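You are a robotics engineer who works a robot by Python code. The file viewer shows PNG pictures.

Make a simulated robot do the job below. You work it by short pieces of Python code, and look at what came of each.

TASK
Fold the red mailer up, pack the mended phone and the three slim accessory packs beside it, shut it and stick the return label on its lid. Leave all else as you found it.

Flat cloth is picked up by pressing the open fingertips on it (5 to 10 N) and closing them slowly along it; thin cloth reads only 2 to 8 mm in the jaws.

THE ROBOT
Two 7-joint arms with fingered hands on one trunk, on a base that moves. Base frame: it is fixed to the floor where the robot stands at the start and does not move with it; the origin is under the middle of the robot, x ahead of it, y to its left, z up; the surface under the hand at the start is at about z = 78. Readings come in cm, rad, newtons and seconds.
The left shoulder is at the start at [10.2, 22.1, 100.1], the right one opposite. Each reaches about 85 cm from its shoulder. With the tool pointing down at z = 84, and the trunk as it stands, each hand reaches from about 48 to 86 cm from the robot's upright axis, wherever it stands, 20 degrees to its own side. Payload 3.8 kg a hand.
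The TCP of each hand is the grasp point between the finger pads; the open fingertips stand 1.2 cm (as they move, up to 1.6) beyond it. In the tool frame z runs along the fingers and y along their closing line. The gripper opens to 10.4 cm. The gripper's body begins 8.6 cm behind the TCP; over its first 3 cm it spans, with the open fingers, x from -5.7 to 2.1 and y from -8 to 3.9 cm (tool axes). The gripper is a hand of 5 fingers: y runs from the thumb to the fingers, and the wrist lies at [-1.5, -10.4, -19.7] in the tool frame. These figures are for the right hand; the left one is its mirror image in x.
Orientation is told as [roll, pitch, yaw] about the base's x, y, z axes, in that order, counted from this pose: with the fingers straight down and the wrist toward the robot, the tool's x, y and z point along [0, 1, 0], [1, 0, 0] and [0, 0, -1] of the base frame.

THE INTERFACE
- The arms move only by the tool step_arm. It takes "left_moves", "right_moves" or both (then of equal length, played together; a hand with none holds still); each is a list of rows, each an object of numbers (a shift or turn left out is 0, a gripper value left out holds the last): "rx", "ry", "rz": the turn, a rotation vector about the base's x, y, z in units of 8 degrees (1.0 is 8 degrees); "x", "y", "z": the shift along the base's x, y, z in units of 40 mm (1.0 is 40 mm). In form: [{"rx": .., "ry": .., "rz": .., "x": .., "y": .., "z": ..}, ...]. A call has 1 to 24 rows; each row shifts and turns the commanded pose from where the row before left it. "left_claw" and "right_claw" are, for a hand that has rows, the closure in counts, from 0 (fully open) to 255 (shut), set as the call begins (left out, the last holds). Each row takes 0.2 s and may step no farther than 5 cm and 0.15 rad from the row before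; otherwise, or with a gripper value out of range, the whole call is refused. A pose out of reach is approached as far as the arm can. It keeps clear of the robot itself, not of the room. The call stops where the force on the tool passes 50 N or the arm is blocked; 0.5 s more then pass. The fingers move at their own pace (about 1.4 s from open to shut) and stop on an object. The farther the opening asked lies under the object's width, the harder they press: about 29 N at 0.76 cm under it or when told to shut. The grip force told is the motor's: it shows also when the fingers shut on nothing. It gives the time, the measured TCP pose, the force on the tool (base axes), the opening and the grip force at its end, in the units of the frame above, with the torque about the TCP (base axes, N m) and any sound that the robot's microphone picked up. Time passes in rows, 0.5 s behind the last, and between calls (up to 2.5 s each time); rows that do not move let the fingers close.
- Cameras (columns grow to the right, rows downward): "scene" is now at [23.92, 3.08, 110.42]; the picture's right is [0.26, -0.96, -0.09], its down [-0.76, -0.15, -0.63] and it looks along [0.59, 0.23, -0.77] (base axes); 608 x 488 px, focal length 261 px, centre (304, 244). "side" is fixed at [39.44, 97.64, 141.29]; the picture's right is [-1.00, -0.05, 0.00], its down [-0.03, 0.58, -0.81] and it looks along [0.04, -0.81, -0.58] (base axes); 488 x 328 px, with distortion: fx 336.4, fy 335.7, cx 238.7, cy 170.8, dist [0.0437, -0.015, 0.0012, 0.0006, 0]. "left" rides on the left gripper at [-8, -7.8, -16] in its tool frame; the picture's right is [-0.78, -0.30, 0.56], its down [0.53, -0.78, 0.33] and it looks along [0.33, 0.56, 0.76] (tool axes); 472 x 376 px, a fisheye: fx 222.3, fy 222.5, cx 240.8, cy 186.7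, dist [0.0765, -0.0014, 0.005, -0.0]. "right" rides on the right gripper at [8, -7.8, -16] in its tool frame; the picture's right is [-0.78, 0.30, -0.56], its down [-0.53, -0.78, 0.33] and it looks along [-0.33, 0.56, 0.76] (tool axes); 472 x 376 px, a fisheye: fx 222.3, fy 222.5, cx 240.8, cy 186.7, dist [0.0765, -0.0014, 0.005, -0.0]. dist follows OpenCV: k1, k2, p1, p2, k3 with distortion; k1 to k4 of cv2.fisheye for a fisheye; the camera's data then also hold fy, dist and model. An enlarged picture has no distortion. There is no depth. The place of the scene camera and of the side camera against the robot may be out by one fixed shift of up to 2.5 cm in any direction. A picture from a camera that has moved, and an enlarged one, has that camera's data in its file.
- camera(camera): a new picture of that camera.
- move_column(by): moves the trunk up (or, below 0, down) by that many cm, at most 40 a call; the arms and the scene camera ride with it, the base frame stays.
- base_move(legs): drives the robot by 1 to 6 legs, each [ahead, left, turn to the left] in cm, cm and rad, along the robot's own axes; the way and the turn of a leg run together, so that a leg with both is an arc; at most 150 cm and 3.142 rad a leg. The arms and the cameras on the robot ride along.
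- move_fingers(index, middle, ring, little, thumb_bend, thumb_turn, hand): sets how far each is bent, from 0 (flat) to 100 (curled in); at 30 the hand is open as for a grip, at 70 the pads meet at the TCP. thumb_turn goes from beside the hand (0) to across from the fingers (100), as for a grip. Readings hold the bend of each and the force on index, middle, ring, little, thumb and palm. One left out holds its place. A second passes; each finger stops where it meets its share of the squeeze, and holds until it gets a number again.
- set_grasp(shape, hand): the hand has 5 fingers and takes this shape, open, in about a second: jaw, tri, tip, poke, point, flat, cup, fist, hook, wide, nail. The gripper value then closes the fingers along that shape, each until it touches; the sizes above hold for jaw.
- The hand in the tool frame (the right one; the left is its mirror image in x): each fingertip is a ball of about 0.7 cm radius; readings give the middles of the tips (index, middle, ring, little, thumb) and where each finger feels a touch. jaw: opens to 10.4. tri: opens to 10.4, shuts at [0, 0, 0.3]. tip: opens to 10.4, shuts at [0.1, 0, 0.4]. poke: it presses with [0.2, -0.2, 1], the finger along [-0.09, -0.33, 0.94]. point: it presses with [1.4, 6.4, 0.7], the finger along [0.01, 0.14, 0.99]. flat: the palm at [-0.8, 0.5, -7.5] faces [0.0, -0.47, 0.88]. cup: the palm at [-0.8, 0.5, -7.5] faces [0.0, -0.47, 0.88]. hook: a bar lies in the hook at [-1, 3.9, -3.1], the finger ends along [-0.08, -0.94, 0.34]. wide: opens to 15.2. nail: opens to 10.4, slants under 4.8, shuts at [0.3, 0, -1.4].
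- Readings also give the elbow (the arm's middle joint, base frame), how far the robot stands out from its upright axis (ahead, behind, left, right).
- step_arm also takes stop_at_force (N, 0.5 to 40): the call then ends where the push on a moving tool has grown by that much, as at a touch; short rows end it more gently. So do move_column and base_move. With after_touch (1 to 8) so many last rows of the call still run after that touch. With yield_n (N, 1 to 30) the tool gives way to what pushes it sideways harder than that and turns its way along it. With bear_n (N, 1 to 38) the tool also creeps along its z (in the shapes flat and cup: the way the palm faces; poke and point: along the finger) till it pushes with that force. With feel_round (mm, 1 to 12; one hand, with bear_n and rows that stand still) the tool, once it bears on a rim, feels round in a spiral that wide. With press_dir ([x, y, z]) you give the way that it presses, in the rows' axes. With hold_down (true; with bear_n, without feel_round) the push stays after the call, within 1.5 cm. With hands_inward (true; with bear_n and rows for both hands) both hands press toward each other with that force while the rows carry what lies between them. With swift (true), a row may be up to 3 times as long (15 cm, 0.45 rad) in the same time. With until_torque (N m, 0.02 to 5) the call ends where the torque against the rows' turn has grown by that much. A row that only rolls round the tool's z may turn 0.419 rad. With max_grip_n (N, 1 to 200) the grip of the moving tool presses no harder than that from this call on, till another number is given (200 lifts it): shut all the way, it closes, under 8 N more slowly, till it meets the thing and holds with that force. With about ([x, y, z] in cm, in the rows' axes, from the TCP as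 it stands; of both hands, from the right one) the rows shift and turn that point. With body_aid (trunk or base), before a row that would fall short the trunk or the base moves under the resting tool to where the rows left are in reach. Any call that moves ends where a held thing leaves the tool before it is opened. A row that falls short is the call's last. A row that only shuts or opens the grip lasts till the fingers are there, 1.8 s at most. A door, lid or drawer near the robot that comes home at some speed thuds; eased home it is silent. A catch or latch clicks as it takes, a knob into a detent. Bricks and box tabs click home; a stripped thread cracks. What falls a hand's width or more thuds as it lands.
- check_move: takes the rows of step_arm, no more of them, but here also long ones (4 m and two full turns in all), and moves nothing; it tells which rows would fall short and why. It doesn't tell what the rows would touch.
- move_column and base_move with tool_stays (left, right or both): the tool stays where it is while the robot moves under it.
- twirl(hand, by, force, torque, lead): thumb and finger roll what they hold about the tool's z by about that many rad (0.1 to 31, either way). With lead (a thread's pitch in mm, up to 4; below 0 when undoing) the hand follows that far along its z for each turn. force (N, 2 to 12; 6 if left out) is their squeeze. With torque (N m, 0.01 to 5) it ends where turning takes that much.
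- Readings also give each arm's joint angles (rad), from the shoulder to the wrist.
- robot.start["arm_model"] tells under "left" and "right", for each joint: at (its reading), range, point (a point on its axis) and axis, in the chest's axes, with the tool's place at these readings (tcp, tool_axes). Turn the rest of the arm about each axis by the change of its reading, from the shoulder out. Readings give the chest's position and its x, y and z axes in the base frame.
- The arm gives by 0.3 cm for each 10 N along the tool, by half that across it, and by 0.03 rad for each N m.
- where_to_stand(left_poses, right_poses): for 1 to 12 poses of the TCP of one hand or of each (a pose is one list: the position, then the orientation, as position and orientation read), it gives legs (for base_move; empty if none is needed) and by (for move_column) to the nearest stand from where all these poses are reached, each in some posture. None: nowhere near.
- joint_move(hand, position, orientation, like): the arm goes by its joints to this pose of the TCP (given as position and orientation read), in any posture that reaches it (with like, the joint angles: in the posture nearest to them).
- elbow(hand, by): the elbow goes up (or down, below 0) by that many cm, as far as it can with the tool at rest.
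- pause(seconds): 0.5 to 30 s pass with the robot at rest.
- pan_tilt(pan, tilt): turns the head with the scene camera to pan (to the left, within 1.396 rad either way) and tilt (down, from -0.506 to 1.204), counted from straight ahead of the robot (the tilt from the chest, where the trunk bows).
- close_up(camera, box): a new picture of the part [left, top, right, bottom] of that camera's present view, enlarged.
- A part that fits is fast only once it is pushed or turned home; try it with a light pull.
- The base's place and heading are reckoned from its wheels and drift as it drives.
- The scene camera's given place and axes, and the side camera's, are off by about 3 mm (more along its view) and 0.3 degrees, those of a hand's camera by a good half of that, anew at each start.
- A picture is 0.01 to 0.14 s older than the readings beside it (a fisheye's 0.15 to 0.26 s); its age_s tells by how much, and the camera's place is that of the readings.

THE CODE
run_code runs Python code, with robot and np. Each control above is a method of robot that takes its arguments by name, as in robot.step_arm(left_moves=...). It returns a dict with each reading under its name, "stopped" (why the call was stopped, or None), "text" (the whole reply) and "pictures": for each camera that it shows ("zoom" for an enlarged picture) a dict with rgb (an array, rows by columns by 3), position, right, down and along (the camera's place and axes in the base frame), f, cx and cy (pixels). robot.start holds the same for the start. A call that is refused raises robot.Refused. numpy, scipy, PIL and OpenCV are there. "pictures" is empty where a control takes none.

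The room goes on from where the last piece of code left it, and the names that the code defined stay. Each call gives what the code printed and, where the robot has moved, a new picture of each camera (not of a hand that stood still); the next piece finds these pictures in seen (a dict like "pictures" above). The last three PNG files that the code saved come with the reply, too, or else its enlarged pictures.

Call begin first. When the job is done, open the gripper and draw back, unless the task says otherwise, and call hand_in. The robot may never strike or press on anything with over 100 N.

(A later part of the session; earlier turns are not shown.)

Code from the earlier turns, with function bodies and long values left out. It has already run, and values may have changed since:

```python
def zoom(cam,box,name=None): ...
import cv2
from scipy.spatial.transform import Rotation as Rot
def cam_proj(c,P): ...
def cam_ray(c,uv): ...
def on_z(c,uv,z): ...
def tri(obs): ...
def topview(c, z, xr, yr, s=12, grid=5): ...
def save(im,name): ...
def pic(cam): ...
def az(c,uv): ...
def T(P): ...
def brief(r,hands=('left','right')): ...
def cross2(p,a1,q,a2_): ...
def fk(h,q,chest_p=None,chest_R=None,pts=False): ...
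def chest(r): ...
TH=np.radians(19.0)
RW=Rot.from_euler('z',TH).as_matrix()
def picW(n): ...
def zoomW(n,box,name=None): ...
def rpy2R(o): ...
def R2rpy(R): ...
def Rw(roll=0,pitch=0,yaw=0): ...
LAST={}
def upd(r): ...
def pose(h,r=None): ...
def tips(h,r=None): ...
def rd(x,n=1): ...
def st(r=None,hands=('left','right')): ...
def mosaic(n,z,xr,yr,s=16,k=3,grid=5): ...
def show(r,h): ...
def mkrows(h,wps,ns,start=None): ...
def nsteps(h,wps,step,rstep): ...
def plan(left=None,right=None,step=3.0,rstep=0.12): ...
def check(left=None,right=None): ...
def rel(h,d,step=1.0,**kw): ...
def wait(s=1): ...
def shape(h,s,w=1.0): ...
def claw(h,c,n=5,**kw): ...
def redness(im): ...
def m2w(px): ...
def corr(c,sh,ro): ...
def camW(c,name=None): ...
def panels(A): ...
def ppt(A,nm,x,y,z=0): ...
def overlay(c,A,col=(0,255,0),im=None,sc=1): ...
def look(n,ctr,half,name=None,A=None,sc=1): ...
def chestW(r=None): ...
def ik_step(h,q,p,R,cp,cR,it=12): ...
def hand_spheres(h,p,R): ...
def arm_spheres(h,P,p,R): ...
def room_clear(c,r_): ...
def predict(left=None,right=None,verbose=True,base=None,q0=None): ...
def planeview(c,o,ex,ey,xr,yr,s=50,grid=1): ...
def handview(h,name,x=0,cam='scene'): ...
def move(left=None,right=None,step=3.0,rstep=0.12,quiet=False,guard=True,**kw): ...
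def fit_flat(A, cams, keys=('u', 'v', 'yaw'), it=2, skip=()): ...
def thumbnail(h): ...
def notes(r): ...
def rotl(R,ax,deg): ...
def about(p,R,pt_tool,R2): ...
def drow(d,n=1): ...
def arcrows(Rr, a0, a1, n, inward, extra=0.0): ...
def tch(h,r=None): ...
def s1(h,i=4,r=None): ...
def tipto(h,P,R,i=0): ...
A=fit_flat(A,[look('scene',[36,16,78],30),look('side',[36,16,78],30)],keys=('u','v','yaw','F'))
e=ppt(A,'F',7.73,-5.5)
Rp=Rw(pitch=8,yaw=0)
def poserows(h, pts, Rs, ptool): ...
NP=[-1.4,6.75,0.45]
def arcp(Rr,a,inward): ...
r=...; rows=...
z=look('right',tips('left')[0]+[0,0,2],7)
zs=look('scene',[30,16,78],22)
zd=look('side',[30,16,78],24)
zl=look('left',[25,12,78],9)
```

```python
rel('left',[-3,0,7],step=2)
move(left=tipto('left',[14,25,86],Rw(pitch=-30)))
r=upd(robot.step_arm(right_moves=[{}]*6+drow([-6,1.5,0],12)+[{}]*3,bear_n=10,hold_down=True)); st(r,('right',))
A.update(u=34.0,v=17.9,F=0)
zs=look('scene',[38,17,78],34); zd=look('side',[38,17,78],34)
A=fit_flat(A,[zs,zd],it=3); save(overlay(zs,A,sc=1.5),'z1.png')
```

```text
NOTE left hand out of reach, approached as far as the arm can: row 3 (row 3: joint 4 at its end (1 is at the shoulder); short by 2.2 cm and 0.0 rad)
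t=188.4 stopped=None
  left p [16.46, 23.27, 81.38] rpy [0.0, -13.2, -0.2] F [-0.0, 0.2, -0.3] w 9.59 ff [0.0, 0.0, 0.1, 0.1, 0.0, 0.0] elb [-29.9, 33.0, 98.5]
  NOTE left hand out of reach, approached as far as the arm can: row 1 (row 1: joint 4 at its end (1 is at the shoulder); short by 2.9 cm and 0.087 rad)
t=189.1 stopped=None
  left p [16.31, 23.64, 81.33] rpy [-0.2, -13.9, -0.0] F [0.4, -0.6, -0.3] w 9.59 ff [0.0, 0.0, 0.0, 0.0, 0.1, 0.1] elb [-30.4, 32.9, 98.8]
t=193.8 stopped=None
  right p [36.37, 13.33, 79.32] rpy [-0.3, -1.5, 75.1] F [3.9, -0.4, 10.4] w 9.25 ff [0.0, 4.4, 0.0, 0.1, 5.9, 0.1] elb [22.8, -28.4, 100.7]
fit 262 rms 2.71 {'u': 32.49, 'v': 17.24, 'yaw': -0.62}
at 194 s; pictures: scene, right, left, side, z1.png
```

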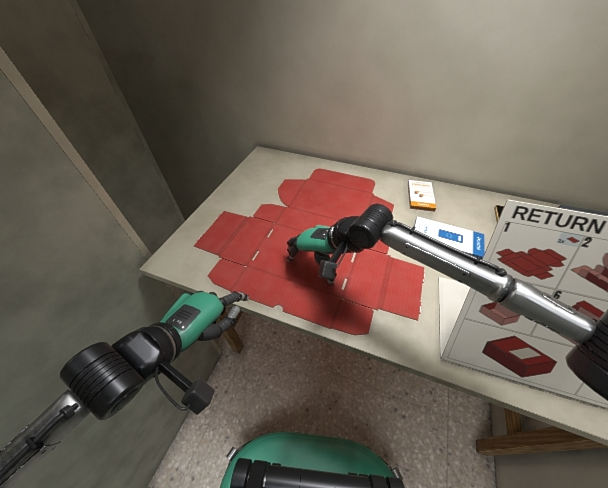

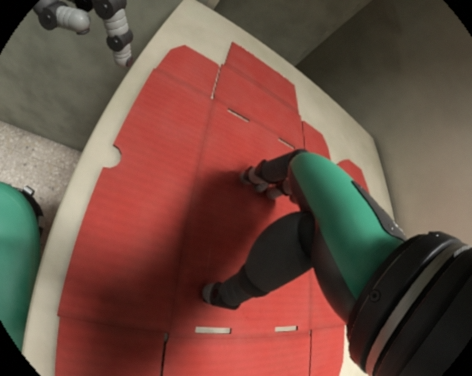

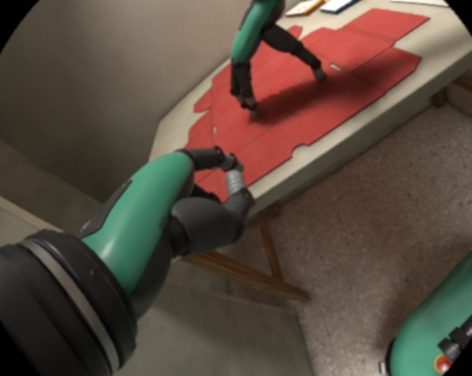

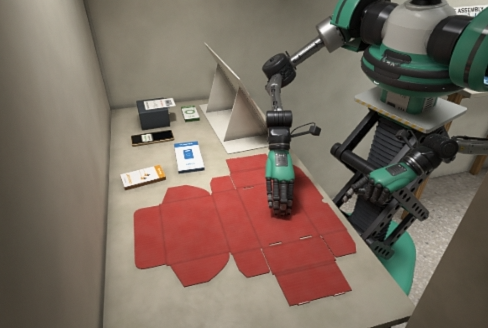

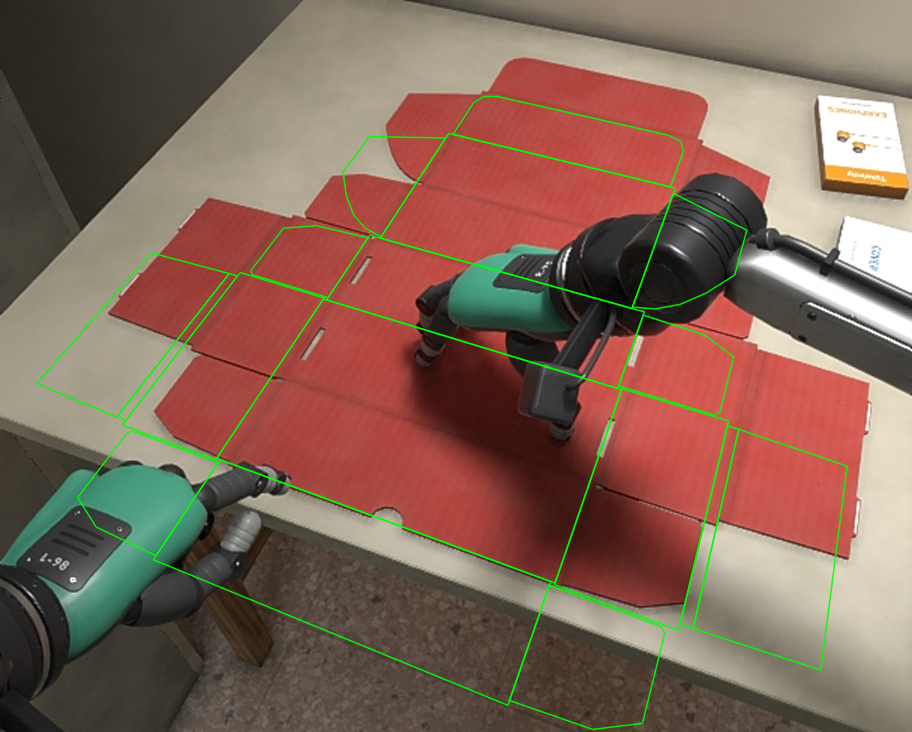

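```python
print(tch('right'),LAST['right_fingertips'])
A.update(u=40.0,v=16.38,yaw=-0.6)
def move(left=None,right=None,step=3.0,rstep=0.12,quiet=False,guard=True,**kw):
    if guard:
        res,dm=predict(left,right,verbose=False)
        bad=[(h,k,round(v,2)) for h,w in (('left',left),('right',right)) if w is not None for k,v in res[h].items() if v<(2.0 if k in('part','rwall') else 0.5)]
        if bad or dm<0.0:
            predict(left,right); raise RuntimeError('guard %s arm-arm %.1f'%(bad,dm))
    rows=plan(left,right,step,rstep); n=len(next(iter(rows.values())))
    for i in range(0,n,24):
        r=upd(robot.step_arm(**{h+'_moves':v[i:i+24] for h,v in rows.items()},**kw)); notes(r)
        if 'out of reach' in r['text']: st(r); raise RuntimeError('fell short')
        if r['stopped']: break
    if not quiet or r['stopped']: st(r,tuple(rows))
    return r
_predict=predict
def predict(left=None,right=None,verbose=True,base=None):
    cp,cR=base or chestW(); W={h:w for h,w in (('left',left),('right',right)) if w is not None}
    W={h:([w] if isinstance(w,tuple) else w) for h,w in W.items()}
    ns=np.max([nsteps(h,w,3,0.15) for h,w in W.items()],0); tr={}; res={}
    for h in ('left','right'):
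        q=np.array(LAST[h+'_joint angles']); p,R=pose(h); T_=[]; mn={}; emax=0
        for (p1,R1),n in zip(W.get(h,[(None,None)]*len(ns)),ns):
            p1=p if p1 is None else np.asarray(p1,float); R1=R if R1 is None else R1
            w=Rot.from_matrix(R1@R.T).as_rotvec()
            for k in range(1,n+1):
                pk=p+(p1-p)*k/n; Rk=Rot.from_rotvec(w*k/n).as_matrix()@R
                q,e,P=ik_step(h,q,pk,Rk,cp,cR); emax=max(emax,e); S=arm_spheres(h,P,pk,Rk); T_.append(S)
                for c,r_ in S:
                    for kk,v in room_clear(c,r_).items(): mn[kk]=min(mn.get(kk,99),v)
            p,R=p1,R1
        if emax>0.03: mn['reach']=-emax
        tr[h]=T_; res[h]=mn
        if verbose and h in W: print(' pred',h,'err %.3f'%emax,'q',rd(q,2),'elb',rd(P[3]),{k:round(float(v),1) for k,v in mn.items() if v<10})
    dm=min(np.linalg.norm(a[0]-b[0])-a[1]-b[1] for Sl,Sr in zip(tr['left'],tr['right']) for a in Sl for b in Sr)
    if verbose: print(' pred arm-arm %.1f'%dm)
    return res,dm
rel('right',[0,0,5],step=2)
def basepose(r=None):
    b=(r or LAST)['robot x, y, heading']; p=RW.T@[b[0],b[1],0]; return np.array([p[0],p[1],np.degrees(b[2]-TH)])
def drive(u,v,hd,**kw):
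    b=basepose(); a=np.radians(b[2]); d=np.array([u,v])-b[:2]
    legs=[]
    if np.linalg.norm(d)>0.3: legs.append([float(d[0]*np.cos(a)+d[1]*np.sin(a)),float(-d[0]*np.sin(a)+d[1]*np.cos(a)),0.0])
    if abs(hd-b[2])>0.5: legs.append([0,0,float(np.radians(hd-b[2]))])
    r=upd(robot.base_move(legs=legs,**kw)); notes(r); st(r); print('base',rd(basepose())); return r
print(basepose())
drive(-21,-3.5,15.3,tool_stays='right')
```

```text
[(1, [-0.89, 6.16, 1.15]), (4, [0.36, -6.35, 0.77])] [[0.57, 5.73, 0.38], [-1.06, 5.87, 0.33], [-2.75, 5.88, 0.04], [-4.26, 5.6, -1.81], [-0.09, -5.68, 0.08]]
t=197.1 stopped=None
  right p [35.88, 12.98, 83.69] rpy [0.1, -1.4, 75.0] F [-0.7, -0.2, -0.5] w 10.28 ff [0.0, 0.0, 0.0, 0.0, 0.0, 0.1] elb [23.6, -28.6, 102.0]
[-10.74881527  -3.81856913  15.20558037]
t=199.8 stopped=None
  left p [6.38, 24.16, 81.33] rpy [-0.2, -13.8, -0.0] F [-0.4, -0.2, -0.1] w 9.59 ff [0.0, 0.1, 0.1, 0.1, 0.1, 0.0] elb [-40.5, 33.2, 98.9]
  right p [36.15, 13.35, 83.58] rpy [0.1, -1.3, 75.0] F [-0.5, -0.2, 0.4] w 10.29 ff [0.0, 0.0, 0.0, 0.1, 0.0, 0.0] elb [15.0, -24.0, 103.9]
base [-20.9, -3.8, 15.6]
at 200 s; pictures: scene, right, left, side
```

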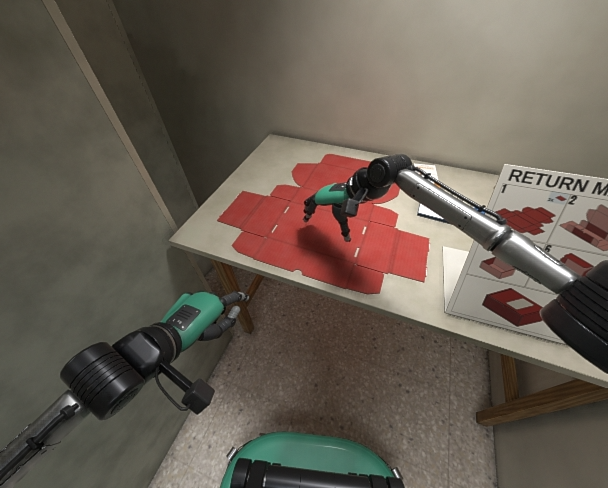

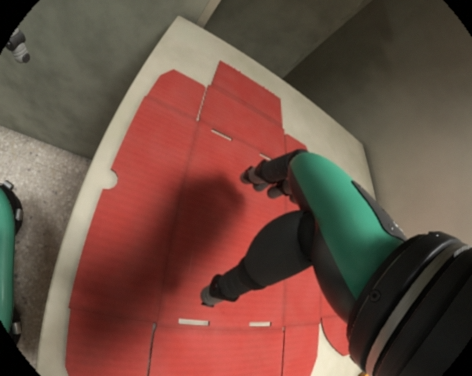

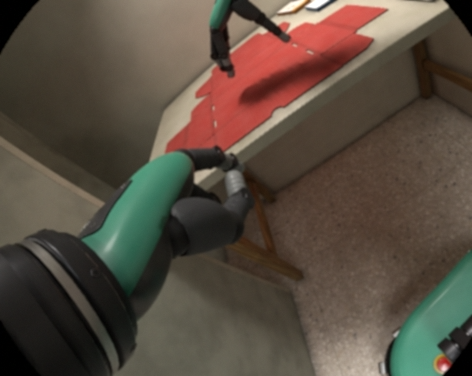

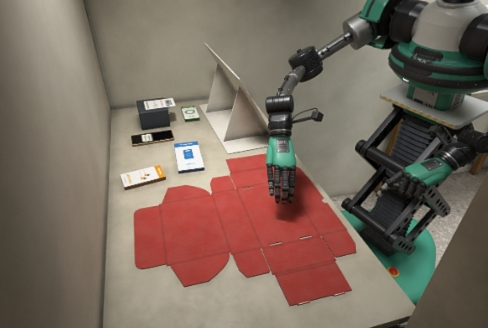

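```python
shape('right','wide',1.5); print(LAST['right_fingertips'])
move(right=([39,14.5,78.6],Rw(yaw=75)),step=1.5)
r=upd(robot.step_arm(right_moves=[{}]*10,bear_n=8)); st(r,('right',)); print(tch('right'),LAST['right_fingertips'])
r=upd(robot.step_arm(right_moves=drow([-3,0.75,0],8)+[{}]*3,bear_n=8,hold_down=True)); st(r,('right',)); print(tch('right'))
A.update(u=37.0,v=17.1,F=0)
zs=look('scene',[38,17,78],34); zd=look('side',[38,17,78],34); save(overlay(zs,A,sc=1.5),'z1.png')
```

```text
[[0.54, 8.2, -1.37], [-1.06, 8.27, -1.29], [-2.7, 8.45, -1.67], [-4.62, 7.73, -3.66], [0.04, -8.4, -1.48]]
t=203.8 stopped=None
  right p [39.05, 14.48, 78.6] rpy [0.1, -0.3, 75.1] F [-0.4, -0.7, 0.4] w 15.16 ff [0.0, 0.0, 0.0, 0.1, 0.0, 0.0] elb [14.4, -18.6, 103.8]
t=205.9 stopped=None
  right p [39.06, 14.5, 77.41] rpy [-0.3, -0.8, 75.0] F [-0.6, -1.4, 8.9] w 15.17 ff [0.1, 5.3, 0.1, 0.0, 3.2, 0.0] elb [14.1, -17.8, 103.2]
[(1, [-0.9, 8.76, -0.69]), (4, [0.0, -8.39, -0.9])] [[0.54, 8.2, -1.37], [-1.18, 8.44, -1.42], [-2.7, 8.45, -1.67], [-4.62, 7.73, -3.66], [-0.04, -8.44, -1.57]]
t=208.6 stopped=None
  right p [36.19, 15.31, 77.51] rpy [-0.3, -0.9, 74.9] F [1.3, -0.8, 8.5] w 15.16 ff [0.1, 5.8, 0.0, 0.1, 3.4, 0.0] elb [13.6, -19.9, 102.1]
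[(1, [-0.92, 8.7, -0.59]), (4, [0.07, -8.47, -0.87])]
at 209 s; pictures: scene, right, side, z1.png
```

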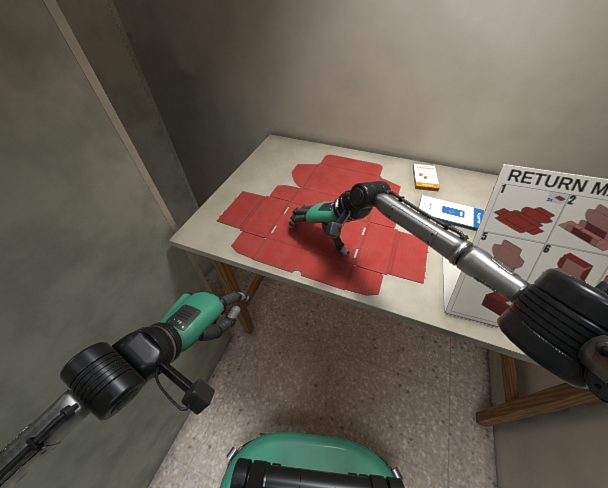

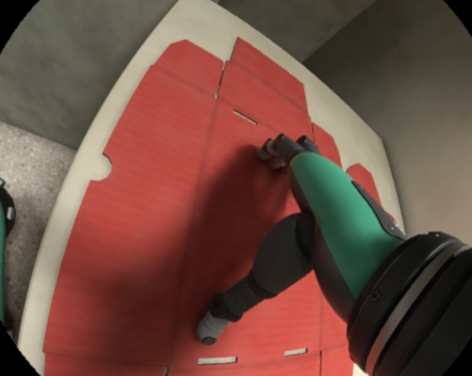

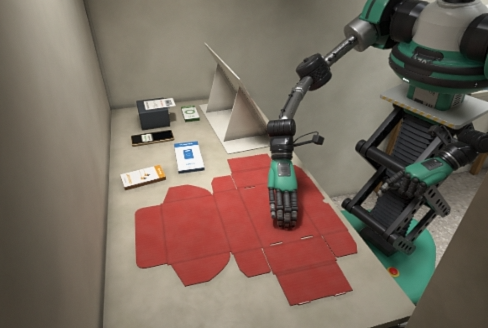

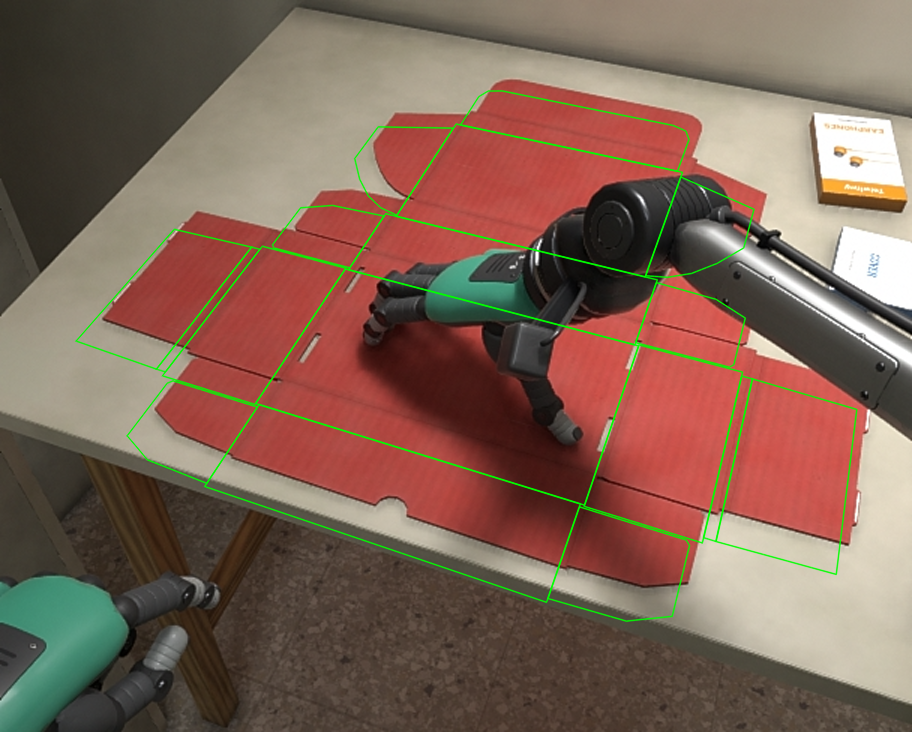

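```python
rel('right',[3,-0.75,4],step=2)
upd(robot.move_fingers(middle=95,ring=95,little=95,hand='right')); wait(1.5); print(LAST['right_fingertips'])
move(right=([41,15,78.3],Rw(yaw=75)),step=1.5)
r=upd(robot.step_arm(right_moves=[{}]*10,bear_n=8)); st(r,('right',)); print(tch('right'),LAST['right_fingertips'])
r=upd(robot.step_arm(right_moves=drow([-2,0.5,0],8),bear_n=8,hold_down=True)); st(r,('right',)); print(tch('right'))
A.update(u=38.0,v=16.9,F=0)
zs=look('scene',[38,17,78],34); zd=look('side',[38,17,78],34); save(overlay(zs,A,sc=1.5),'z1.png')
```

```text
t=209.6 stopped=None
  right p [38.93, 14.61, 81.04] rpy [-0.1, -0.1, 75.1] F [-0.3, -0.1, -0.5] w 15.17 ff [0.1, 0.1, 0.1, 0.0, 0.0, 0.0] elb [14.9, -19.0, 104.2]
[[0.54, 8.2, -1.37], [-0.83, -1.13, -4.1], [-2.35, -1.82, -4.06], [-3.42, -1.5, -2.61], [0.0, -8.43, -1.48]]
t=213.6 stopped=None
  right p [41.01, 15.1, 78.09] rpy [-0.1, -0.1, 75.1] F [0.4, -0.0, -0.8] w 15.17 ff [0.0, 0.0, 0.0, 0.1, 0.0, 0.0] elb [14.2, -14.6, 105.2]
t=215.7 stopped=None
  right p [40.92, 15.23, 77.24] rpy [-0.1, -0.2, 75.3] F [-0.7, -0.7, 7.0] w 15.28 ff [3.3, 0.0, 0.0, 0.0, 4.0, 0.0] elb [13.8, -13.8, 105.1]
[(0, [0.56, 8.35, -1.02]), (4, [0.03, -8.51, -1.15])] [[0.56, 8.35, -1.44], [-0.89, -1.2, -4.88], [-2.39, -1.38, -5.47], [-3.5, -1.44, -5.92], [0.02, -8.55, -1.73]]
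t=217.6 stopped=None
  right p [39.14, 15.63, 77.3] rpy [-0.1, 0.0, 75.1] F [3.5, -2.1, 8.4] w 15.42 ff [3.1, 0.1, 0.0, 0.1, 5.7, 0.0] elb [13.5, -15.9, 103.6]
[(0, [0.39, 8.44, -1.03]), (4, [-0.3, -8.49, -1.14])]
at 218 s; pictures: scene, right, side, z1.png
```

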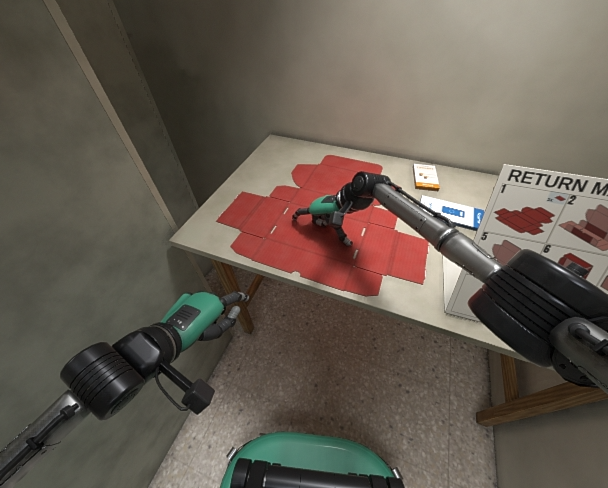

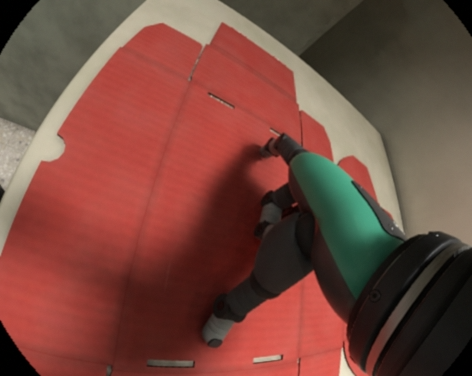

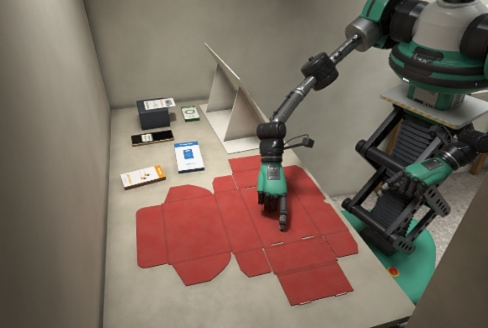

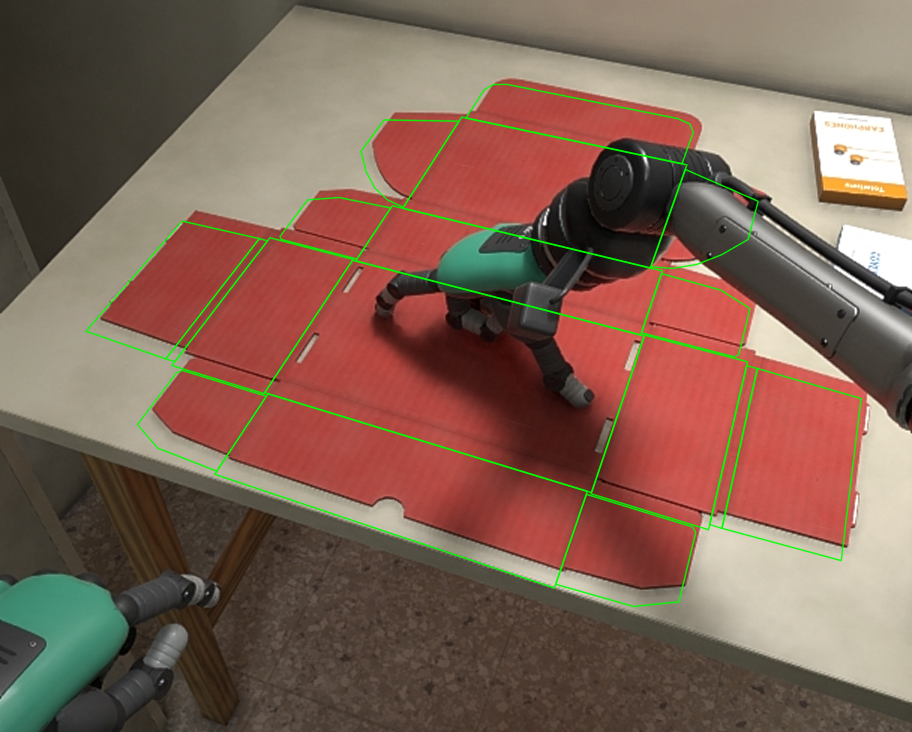

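```python
r=upd(robot.step_arm(right_moves=drow([-4,1,0],12)+[{}]*2,bear_n=8,hold_down=True)); st(r,('right',)); print(tch('right'))
def coarse(A,cams,du=6,dv=4,dy=6):
    # grid search on pose by red-mask agreement
    reds=[(c,cv2.GaussianBlur((redness(c['rgb'])>0.2).astype(np.float32),(0,0),2),cv2.GaussianBlur(((redness(c['rgb'])<0.1)&(c['rgb'][...,0]>110)&(c['rgb'][...,1]>110)).astype(np.float32),(0,0),2)) for c in cams]
    B=dict(A); B.update(u=0,v=0,yaw=0); pts=[]
    for nm,(M,poly) in panels(B).items():
        pl=np.array(poly,float); ctr=pl.mean(0)
        for i in range(len(pl)):
            for t in np.linspace(0,1,6)[:-1]:
                l=pl[i]+(pl[(i+1)%len(pl)]-pl[i])*t; l=l+(ctr-l)*0.04; pts.append((M@[l[0],l[1],0,1])[:3])
    pts=np.array(pts); best=None
    for yw in A['yaw']+np.arange(-dy,dy+.1,1.5):
        q=pts@Rot.from_euler('z',yw,degrees=True).as_matrix().T
        for u in A['u']+np.arange(-du,du+.1,0.5):
            for v in A['v']+np.arange(-dv,dv+.1,0.5):
                sc_=0
                for c,red,wh in reds:
                    uv=np.round(cam_proj(c,q+[u,v,0])).astype(int); ok=(uv[:,0]>=0)&(uv[:,1]>=0)&(uv[:,0]<red.shape[1])&(uv[:,1]<red.shape[0])
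                    sc_+=0.3*red[uv[ok,1],uv[ok,0]].sum()-wh[uv[ok,1],uv[ok,0]].sum()
                if best is None or sc_>best[0]: best=(sc_,u,v,yw)
    B=dict(A); B.update(u=best[1],v=best[2],yaw=best[3]); return B
def locate(A,du=4,dv=3,dy=4.5,keys=('u','v','yaw'),half=34,show=True):
    ctr=[A['u']+4,A['v'],80]
    zs=look('scene',ctr,half); zd=look('side',ctr,half)
    if du: A=coarse(A,[zs,zd],du,dv,dy)
    A=fit_flat(A,[zs,zd],keys=keys,it=3)
    if show: save(overlay(zs,A,sc=1.5),'z1.png'); save(overlay(zd,A,sc=1.8),'z2.png')
    return A
A.update(u=36,v=17.3); A=locate(A)
```

```text
t=220.6 stopped=None
  right p [35.11, 16.56, 77.25] rpy [-0.1, 0.0, 75.1] F [3.9, -0.8, 7.6] w 15.42 ff [2.8, 0.1, 0.0, 0.1, 5.2, 0.0] elb [13.5, -18.7, 101.5]
[(0, [0.35, 8.45, -1.09]), (4, [-0.32, -8.34, -1.13])]
fit 446 rms 1.29 {'u': 38.56, 'v': 16.78, 'yaw': -1.57}
at 221 s; pictures: scene, right, side, z1.png, z2.png
```

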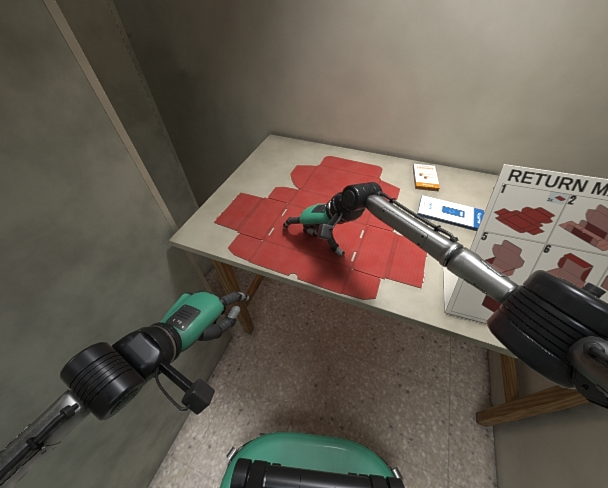

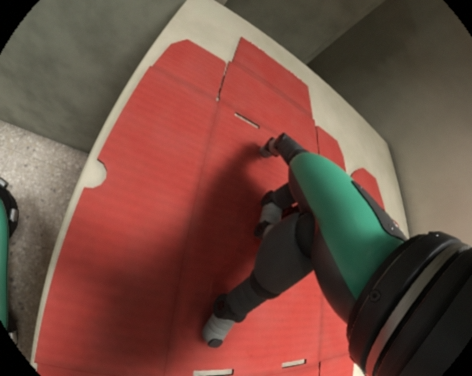

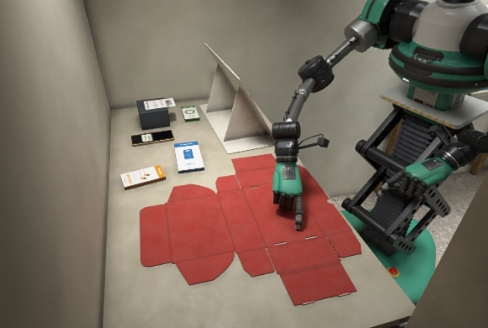

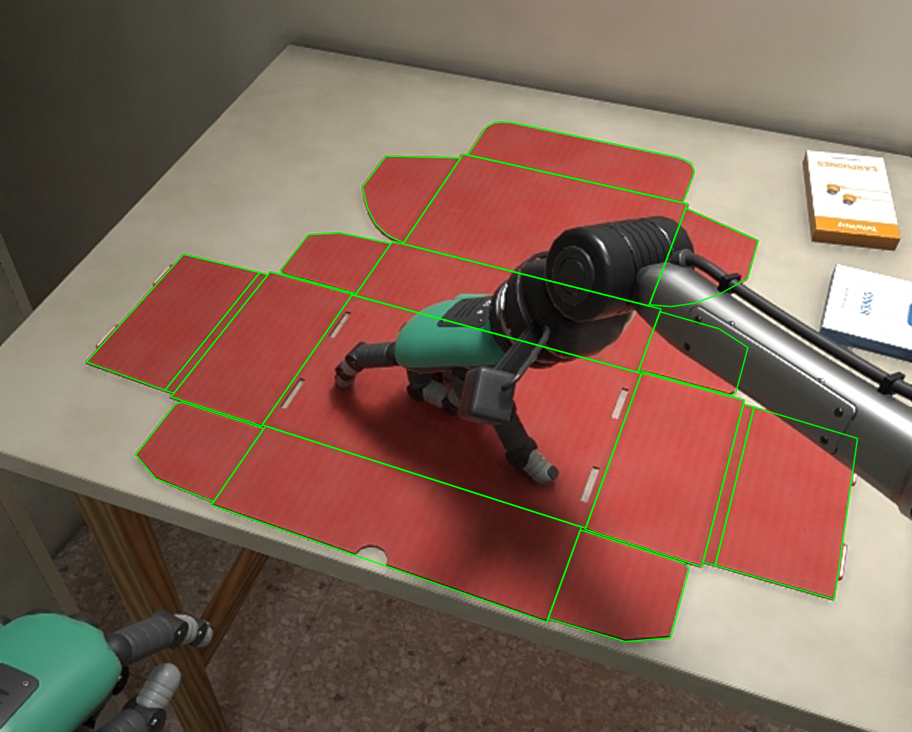

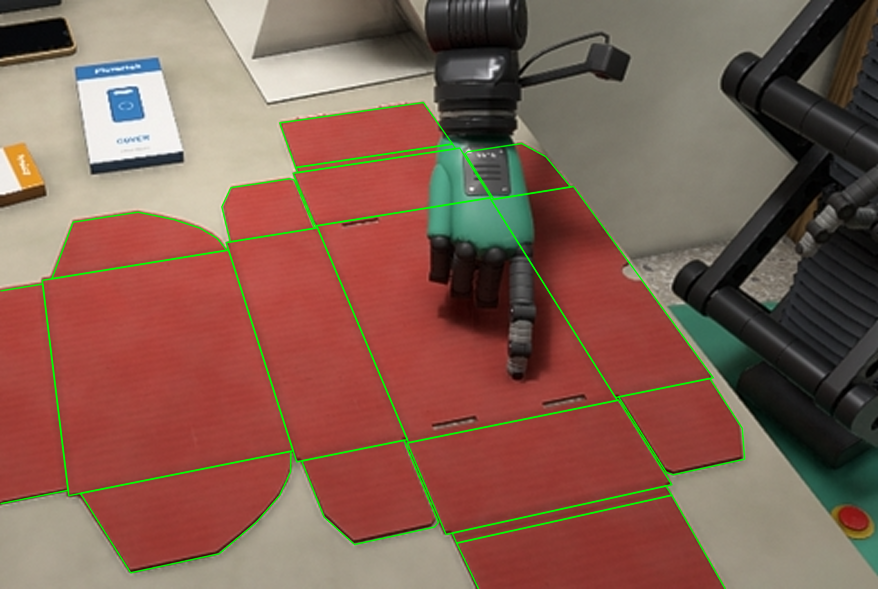

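```python
def drag(h,start,d,f=20,Rr_=None,n=10):
    rel(h,[0,0,2.5],step=1.5,quiet=True)
    move(**{h:([start[0],start[1],79],Rr_)},quiet=True); move(**{h:([start[0],start[1],77.9],Rr_)},quiet=True)
    upd(robot.step_arm(**{h+'_moves':[{}]*6},bear_n=f))
    r=upd(robot.step_arm(**{h+'_moves':drow([d[0],d[1],0],n)},bear_n=f)); st(r,(h,)); notes(r); print(tch(h))
drag('right',[41,15.5],[-7.5,1],20,Rw(yaw=75))
A['u']-=3; A=locate(A)
```

```text
t=221.6 stopped=stopped in row 2 (right hand): the held thing left the tool; the commanded pose is now the measured one
  right p [34.94, 16.56, 78.3] rpy [0.1, -0.1, 75.3] F [0.2, -0.5, 0.3] w 15.04 ff [0.1, 0.1, 0.0, 0.0, 0.0, 0.0] elb [13.3, -19.3, 102.0]
t=226.9 stopped=None
  right p [34.12, 16.38, 77.08] rpy [-0.8, 0.6, 74.7] F [8.0, -1.5, 20.8] w 15.58 ff [6.8, 0.1, 0.0, 0.1, 13.8, 0.1] elb [12.7, -20.0, 100.6]
[(0, [0.34, 8.55, -1.27]), (4, [-0.9, -8.36, -1.12])]
fit 390 rms 1.49 {'u': 36.03, 'v': 17.2, 'yaw': -1.74}
at 227 s; pictures: scene, right, side, z1.png, z2.png
```

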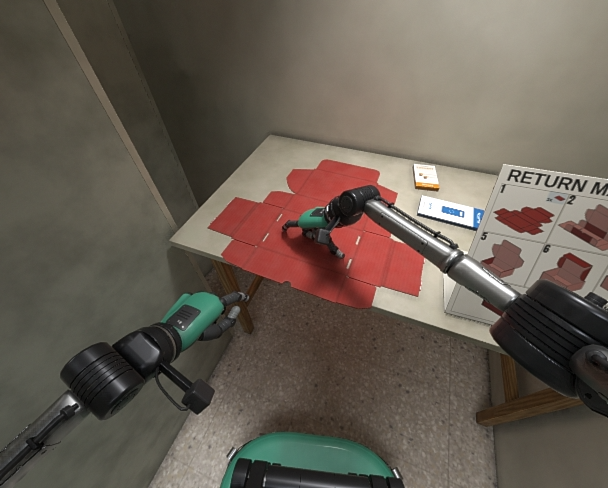

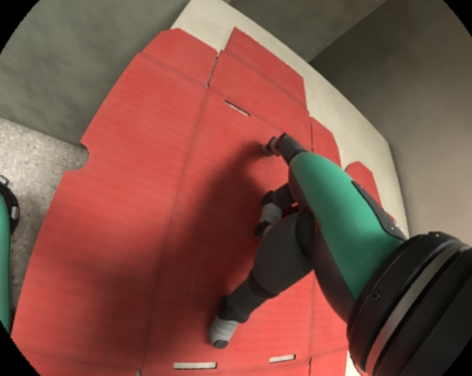

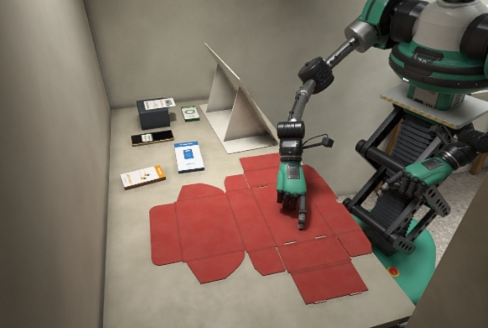

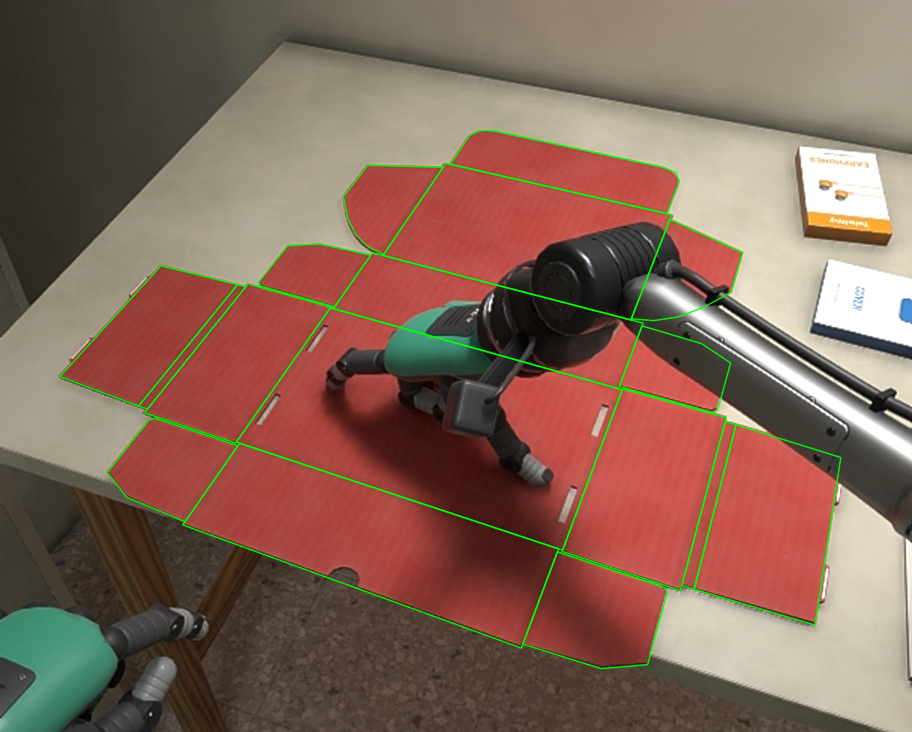

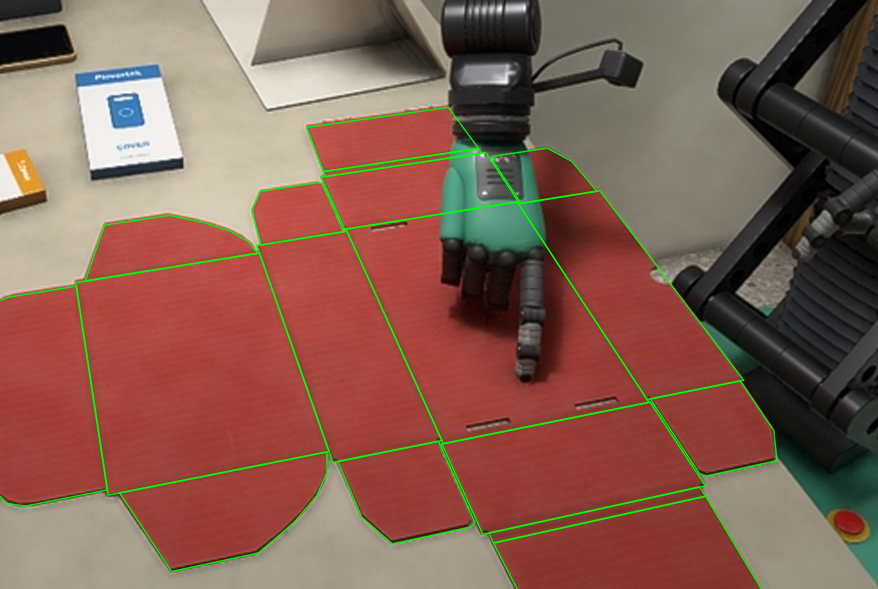

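```python
_mv=move
def move(left=None,right=None,**kw):
    r=_mv(left,right,**kw)
    if r['stopped'] and 'held thing left' in r['stopped'] and not kw.get('stop_at_force') and not HOLDING[0]:
        last=lambda w: None if w is None else (w if isinstance(w,tuple) else w[-1])
        if all(w is None or isinstance(w,tuple) or len(w)==1 for w in (left,right)): r=_mv(last(left),last(right),**kw)
    return r
HOLDING=[False]
def hold(h,xy,R,f=15,up=2.5,z0=77.9):
    if up: rel(h,[0,0,up],step=1.5,quiet=True)
    z=max(pose(h)[0][2],z0+1)
    move(**{h:([xy[0],xy[1],z],R)},quiet=True); move(**{h:([xy[0],xy[1],z0],R)},quiet=True,step=1.5)
    r=upd(robot.step_arm(**{h+'_moves':[{}]*8},bear_n=f,hold_down=True)); st(r,(h,)); notes(r); print('   ',tch(h))
hold('right',[39.7,16],Rw(yaw=82),15)
def onp(A,nm,ang,x,y,z):
    B=dict(A); B[nm]=ang; return ppt(B,nm,x,y,z)
Rp=Rw(pitch=-40)
P0=onp(A,'F',-12,6.7,-4.5,-0.85); print(P0)
move(left=[tipto('left',[14,P0[1],77],Rp),tipto('left',P0,Rp)],step=2)
def fw(h,t=1.0):
    r=wait(t); return RW.T@r[h+'_ft_force']
print(rd(fw('left',2),2))
for a0,a1 in ((-12,5),(5,15),(15,30),(30,45)):
    move(left=[tipto('left',onp(A,'F',a,6.7,-4.5,-0.85),Rp) for a in np.linspace(a0,a1,5)[1:]],step=0.5,quiet=True)
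    print(a1,rd(fw('left',2),2)); s1('left',0)
B=dict(A); B['F']=45; look('side',[28,17,80],22,'z1.png',B,1.8);
```

```text
t=228.1 stopped=stopped in row 2 (right hand): the held thing left the tool; the commanded pose is now the measured one
  right p [33.59, 16.03, 78.21] rpy [-0.3, 0.5, 74.6] F [-0.2, -0.3, 0.0] w 14.81 ff [0.1, 0.0, 0.1, 0.0, 0.0, 0.1] elb [13.1, -20.8, 101.0]
t=232.7 stopped=None
  right p [39.79, 16.12, 77.45] rpy [-0.4, -0.3, 81.9] F [-0.0, -0.4, 15.1] w 15.12 ff [6.4, 0.0, 0.1, 0.1, 8.6, 0.0] elb [13.2, -11.7, 106.3]
    [(0, [0.55, 8.28, -0.89]), (4, [-0.01, -8.44, -1.01])]
[22.02629733 22.12748132 76.02556621]
t=235.2 stopped=None
  left p [17.03, 23.63, 72.38] rpy [-0.4, -40.7, -0.0] F [-8.3, 0.3, 2.7] w 9.59 ff [9.2, 0.1, 0.1, 0.0, 0.0, 0.1] elb [-34.6, 24.8, 91.1]
[-14.56, 1.63, -0.6]
5 [-15.94, 0.09, -6.4]
left tip [21.49, 22.04, 77.57] F [-15.9, 0.1, -6.4] ff [16.2, 0.0, 0.0, 0.1, 0.0, 0.0] [(0, [-0.94, 6.91, 0.52])] 
15 [-2.53, 0.02, -2.7]
left tip [22.11, 22.13, 79.05] F [-2.5, 0.0, -2.7] ff [3.3, 0.0, 0.0, 0.0, 0.0, 0.1] [(0, [-1.45, 6.39, -1.98])] 
30 [-1.49, -0.33, -3.7]
left tip [22.23, 22.1, 81.36] F [-1.5, -0.3, -3.7] ff [3.4, 0.0, 0.0, 0.0, 0.0, 0.0] [(0, [-1.41, 6.68, -1.28])] 
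45 [-3.15, 0.98, -2.8]
left tip [23.17, 22.12, 82.47] F [-3.2, 1.0, -2.8] ff [4.0, 0.0, 0.0, 0.0, 0.1, 0.1] [(0, [-1.01, 6.97, -0.26])]
at 251 s; pictures: scene, right, left, side, z1.png
```

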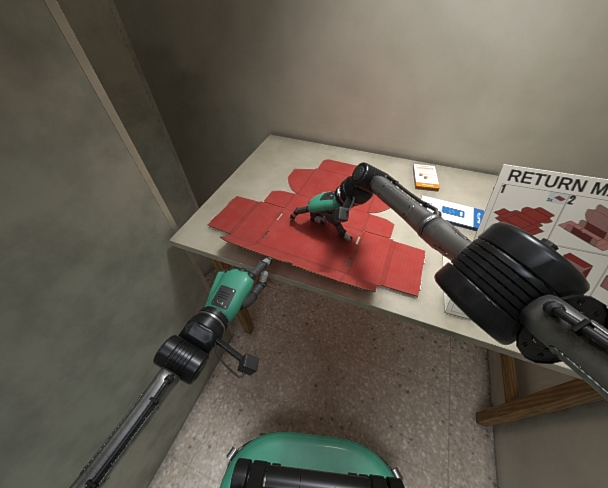

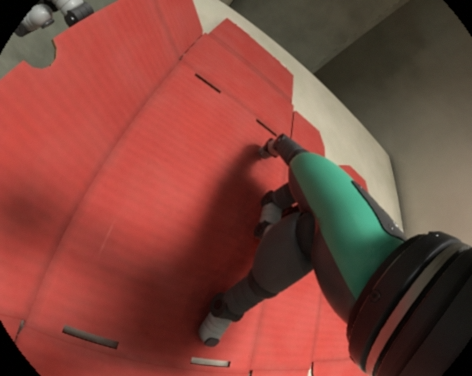

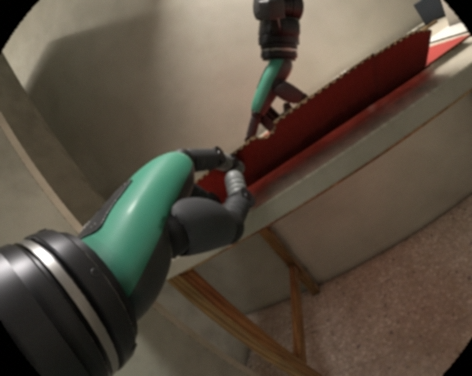

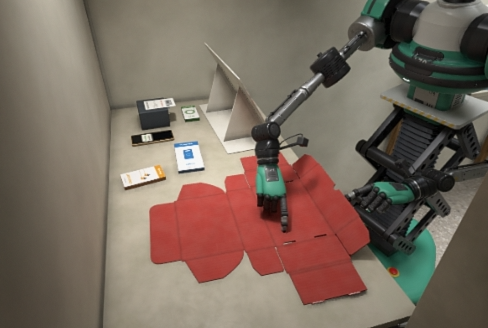

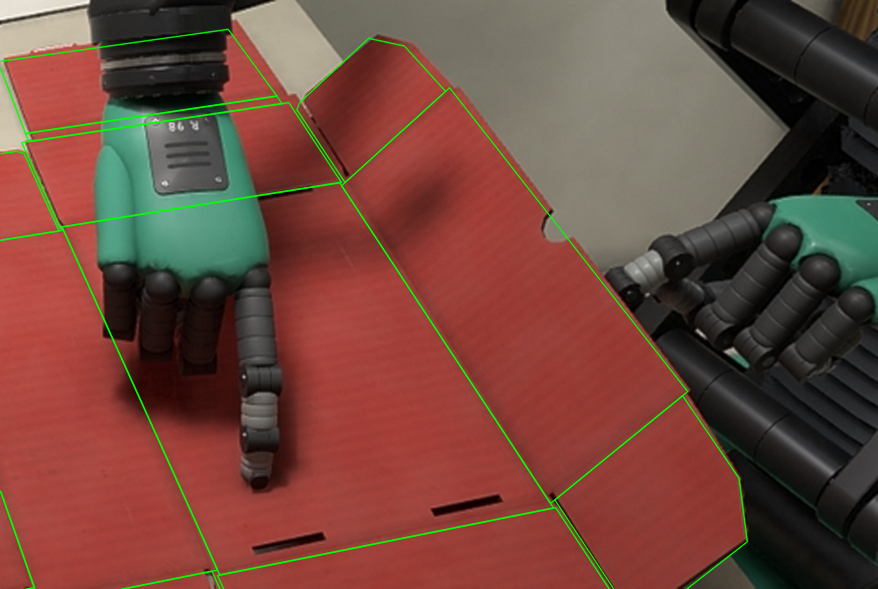

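```python
r=upd(robot.step_arm(right_moves=[{}]*6,bear_n=28,hold_down=True)); st(r,('right',))
for a0,a1 in ((45,60),(60,80),(80,100)):
    move(left=[tipto('left',onp(A,'F',a,6.6,-4.5,-0.85),Rp) for a in np.linspace(a0,a1,5)[1:]],step=0.6,quiet=True)
    print(a1,rd(fw('left',1.5),2)); s1('left',0)
B=dict(A); B['F']=100; B=fit_flat(B,[look('side',[32,17,80],28),look('scene',[32,17,80],28)],keys=('u','v','yaw','F'),it=3); look('side',[28,17,80],22,'z1.png',B,1.8)
for a0,a1 in ((100,90),(90,80),(80,70),(70,55)):
    move(left=[tipto('left',onp(A,'F',a,6.6,-4.5,-0.85),Rp) for a in np.linspace(a0,a1,3)[1:]],step=0.6,quiet=True)
    print(a1,rd(fw('left',1.5),2)); s1('left',0)
look('side',[28,17,80],22,'z2.png',B,1.8);
```

```text
t=252.0 stopped=None
  right p [39.96, 16.2, 77.28] rpy [-0.6, -0.2, 81.9] F [1.1, -2.3, 25.1] w 15.39 ff [9.8, 0.0, 0.1, 0.0, 15.6, 0.0] elb [13.1, -10.6, 107.2]
60 [-2.95, -0.57, -1.6]
left tip [24.25, 21.92, 84.22] F [-2.9, -0.6, -1.6] ff [2.6, 0.0, 0.1, 0.0, 0.1, 0.0] [(0, [-1.1, 7.05, 0.4])] 
80 [-3.75, -1.35, 2.5]
left tip [26.24, 22.27, 84.64] F [-3.7, -1.4, 2.5] ff [5.1, 0.0, 0.1, 0.1, 0.1, 0.0] [(0, [-1.12, 6.98, 0.49])] 
100 [-3.32, -0.44, -1.0]
left tip [28.66, 21.93, 84.69] F [-3.3, -0.4, -1.0] ff [3.0, 0.0, 0.0, 0.1, 0.0, 0.0] [(0, [-0.92, 6.87, 0.48])] 
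fit 327 rms 1.81 {'u': 36.08, 'v': 17.28, 'yaw': -2.58, 'F': 102.84}
90 [-0.92, -0.21, 0.1]
left tip [27.53, 21.83, 84.73] F [-0.9, -0.2, 0.1] ff [1.5, 0.0, 0.1, 0.0, 0.1, 0.1] [(0, [-1.04, 6.81, 0.47])] 
80 [-0.82, 0.39, -1.2]
left tip [26.63, 22.1, 84.82] F [-0.8, 0.4, -1.2] ff [1.9, 0.1, 0.1, 0.0, 0.0, 0.0] [(0, [-1.06, 6.89, 0.47])] 
70 [-0.82, -0.24, -0.8]
left tip [25.33, 21.81, 83.9] F [-0.8, -0.2, -0.8] ff [0.1, 0.1, 0.0, 0.1, 0.0, 0.0] [(0, [-1.06, 6.89, 0.47])] 
55 [-0.16, -0.16, -0.1]
left tip [23.89, 22.32, 83.25] F [-0.2, -0.2, -0.1] ff [0.0, 0.0, 0.0, 0.1, 0.0, 0.0] [(0, [-1.06, 6.89, 0.47])]
at 271 s; pictures: scene, left, side, z1.png, z2.png
```

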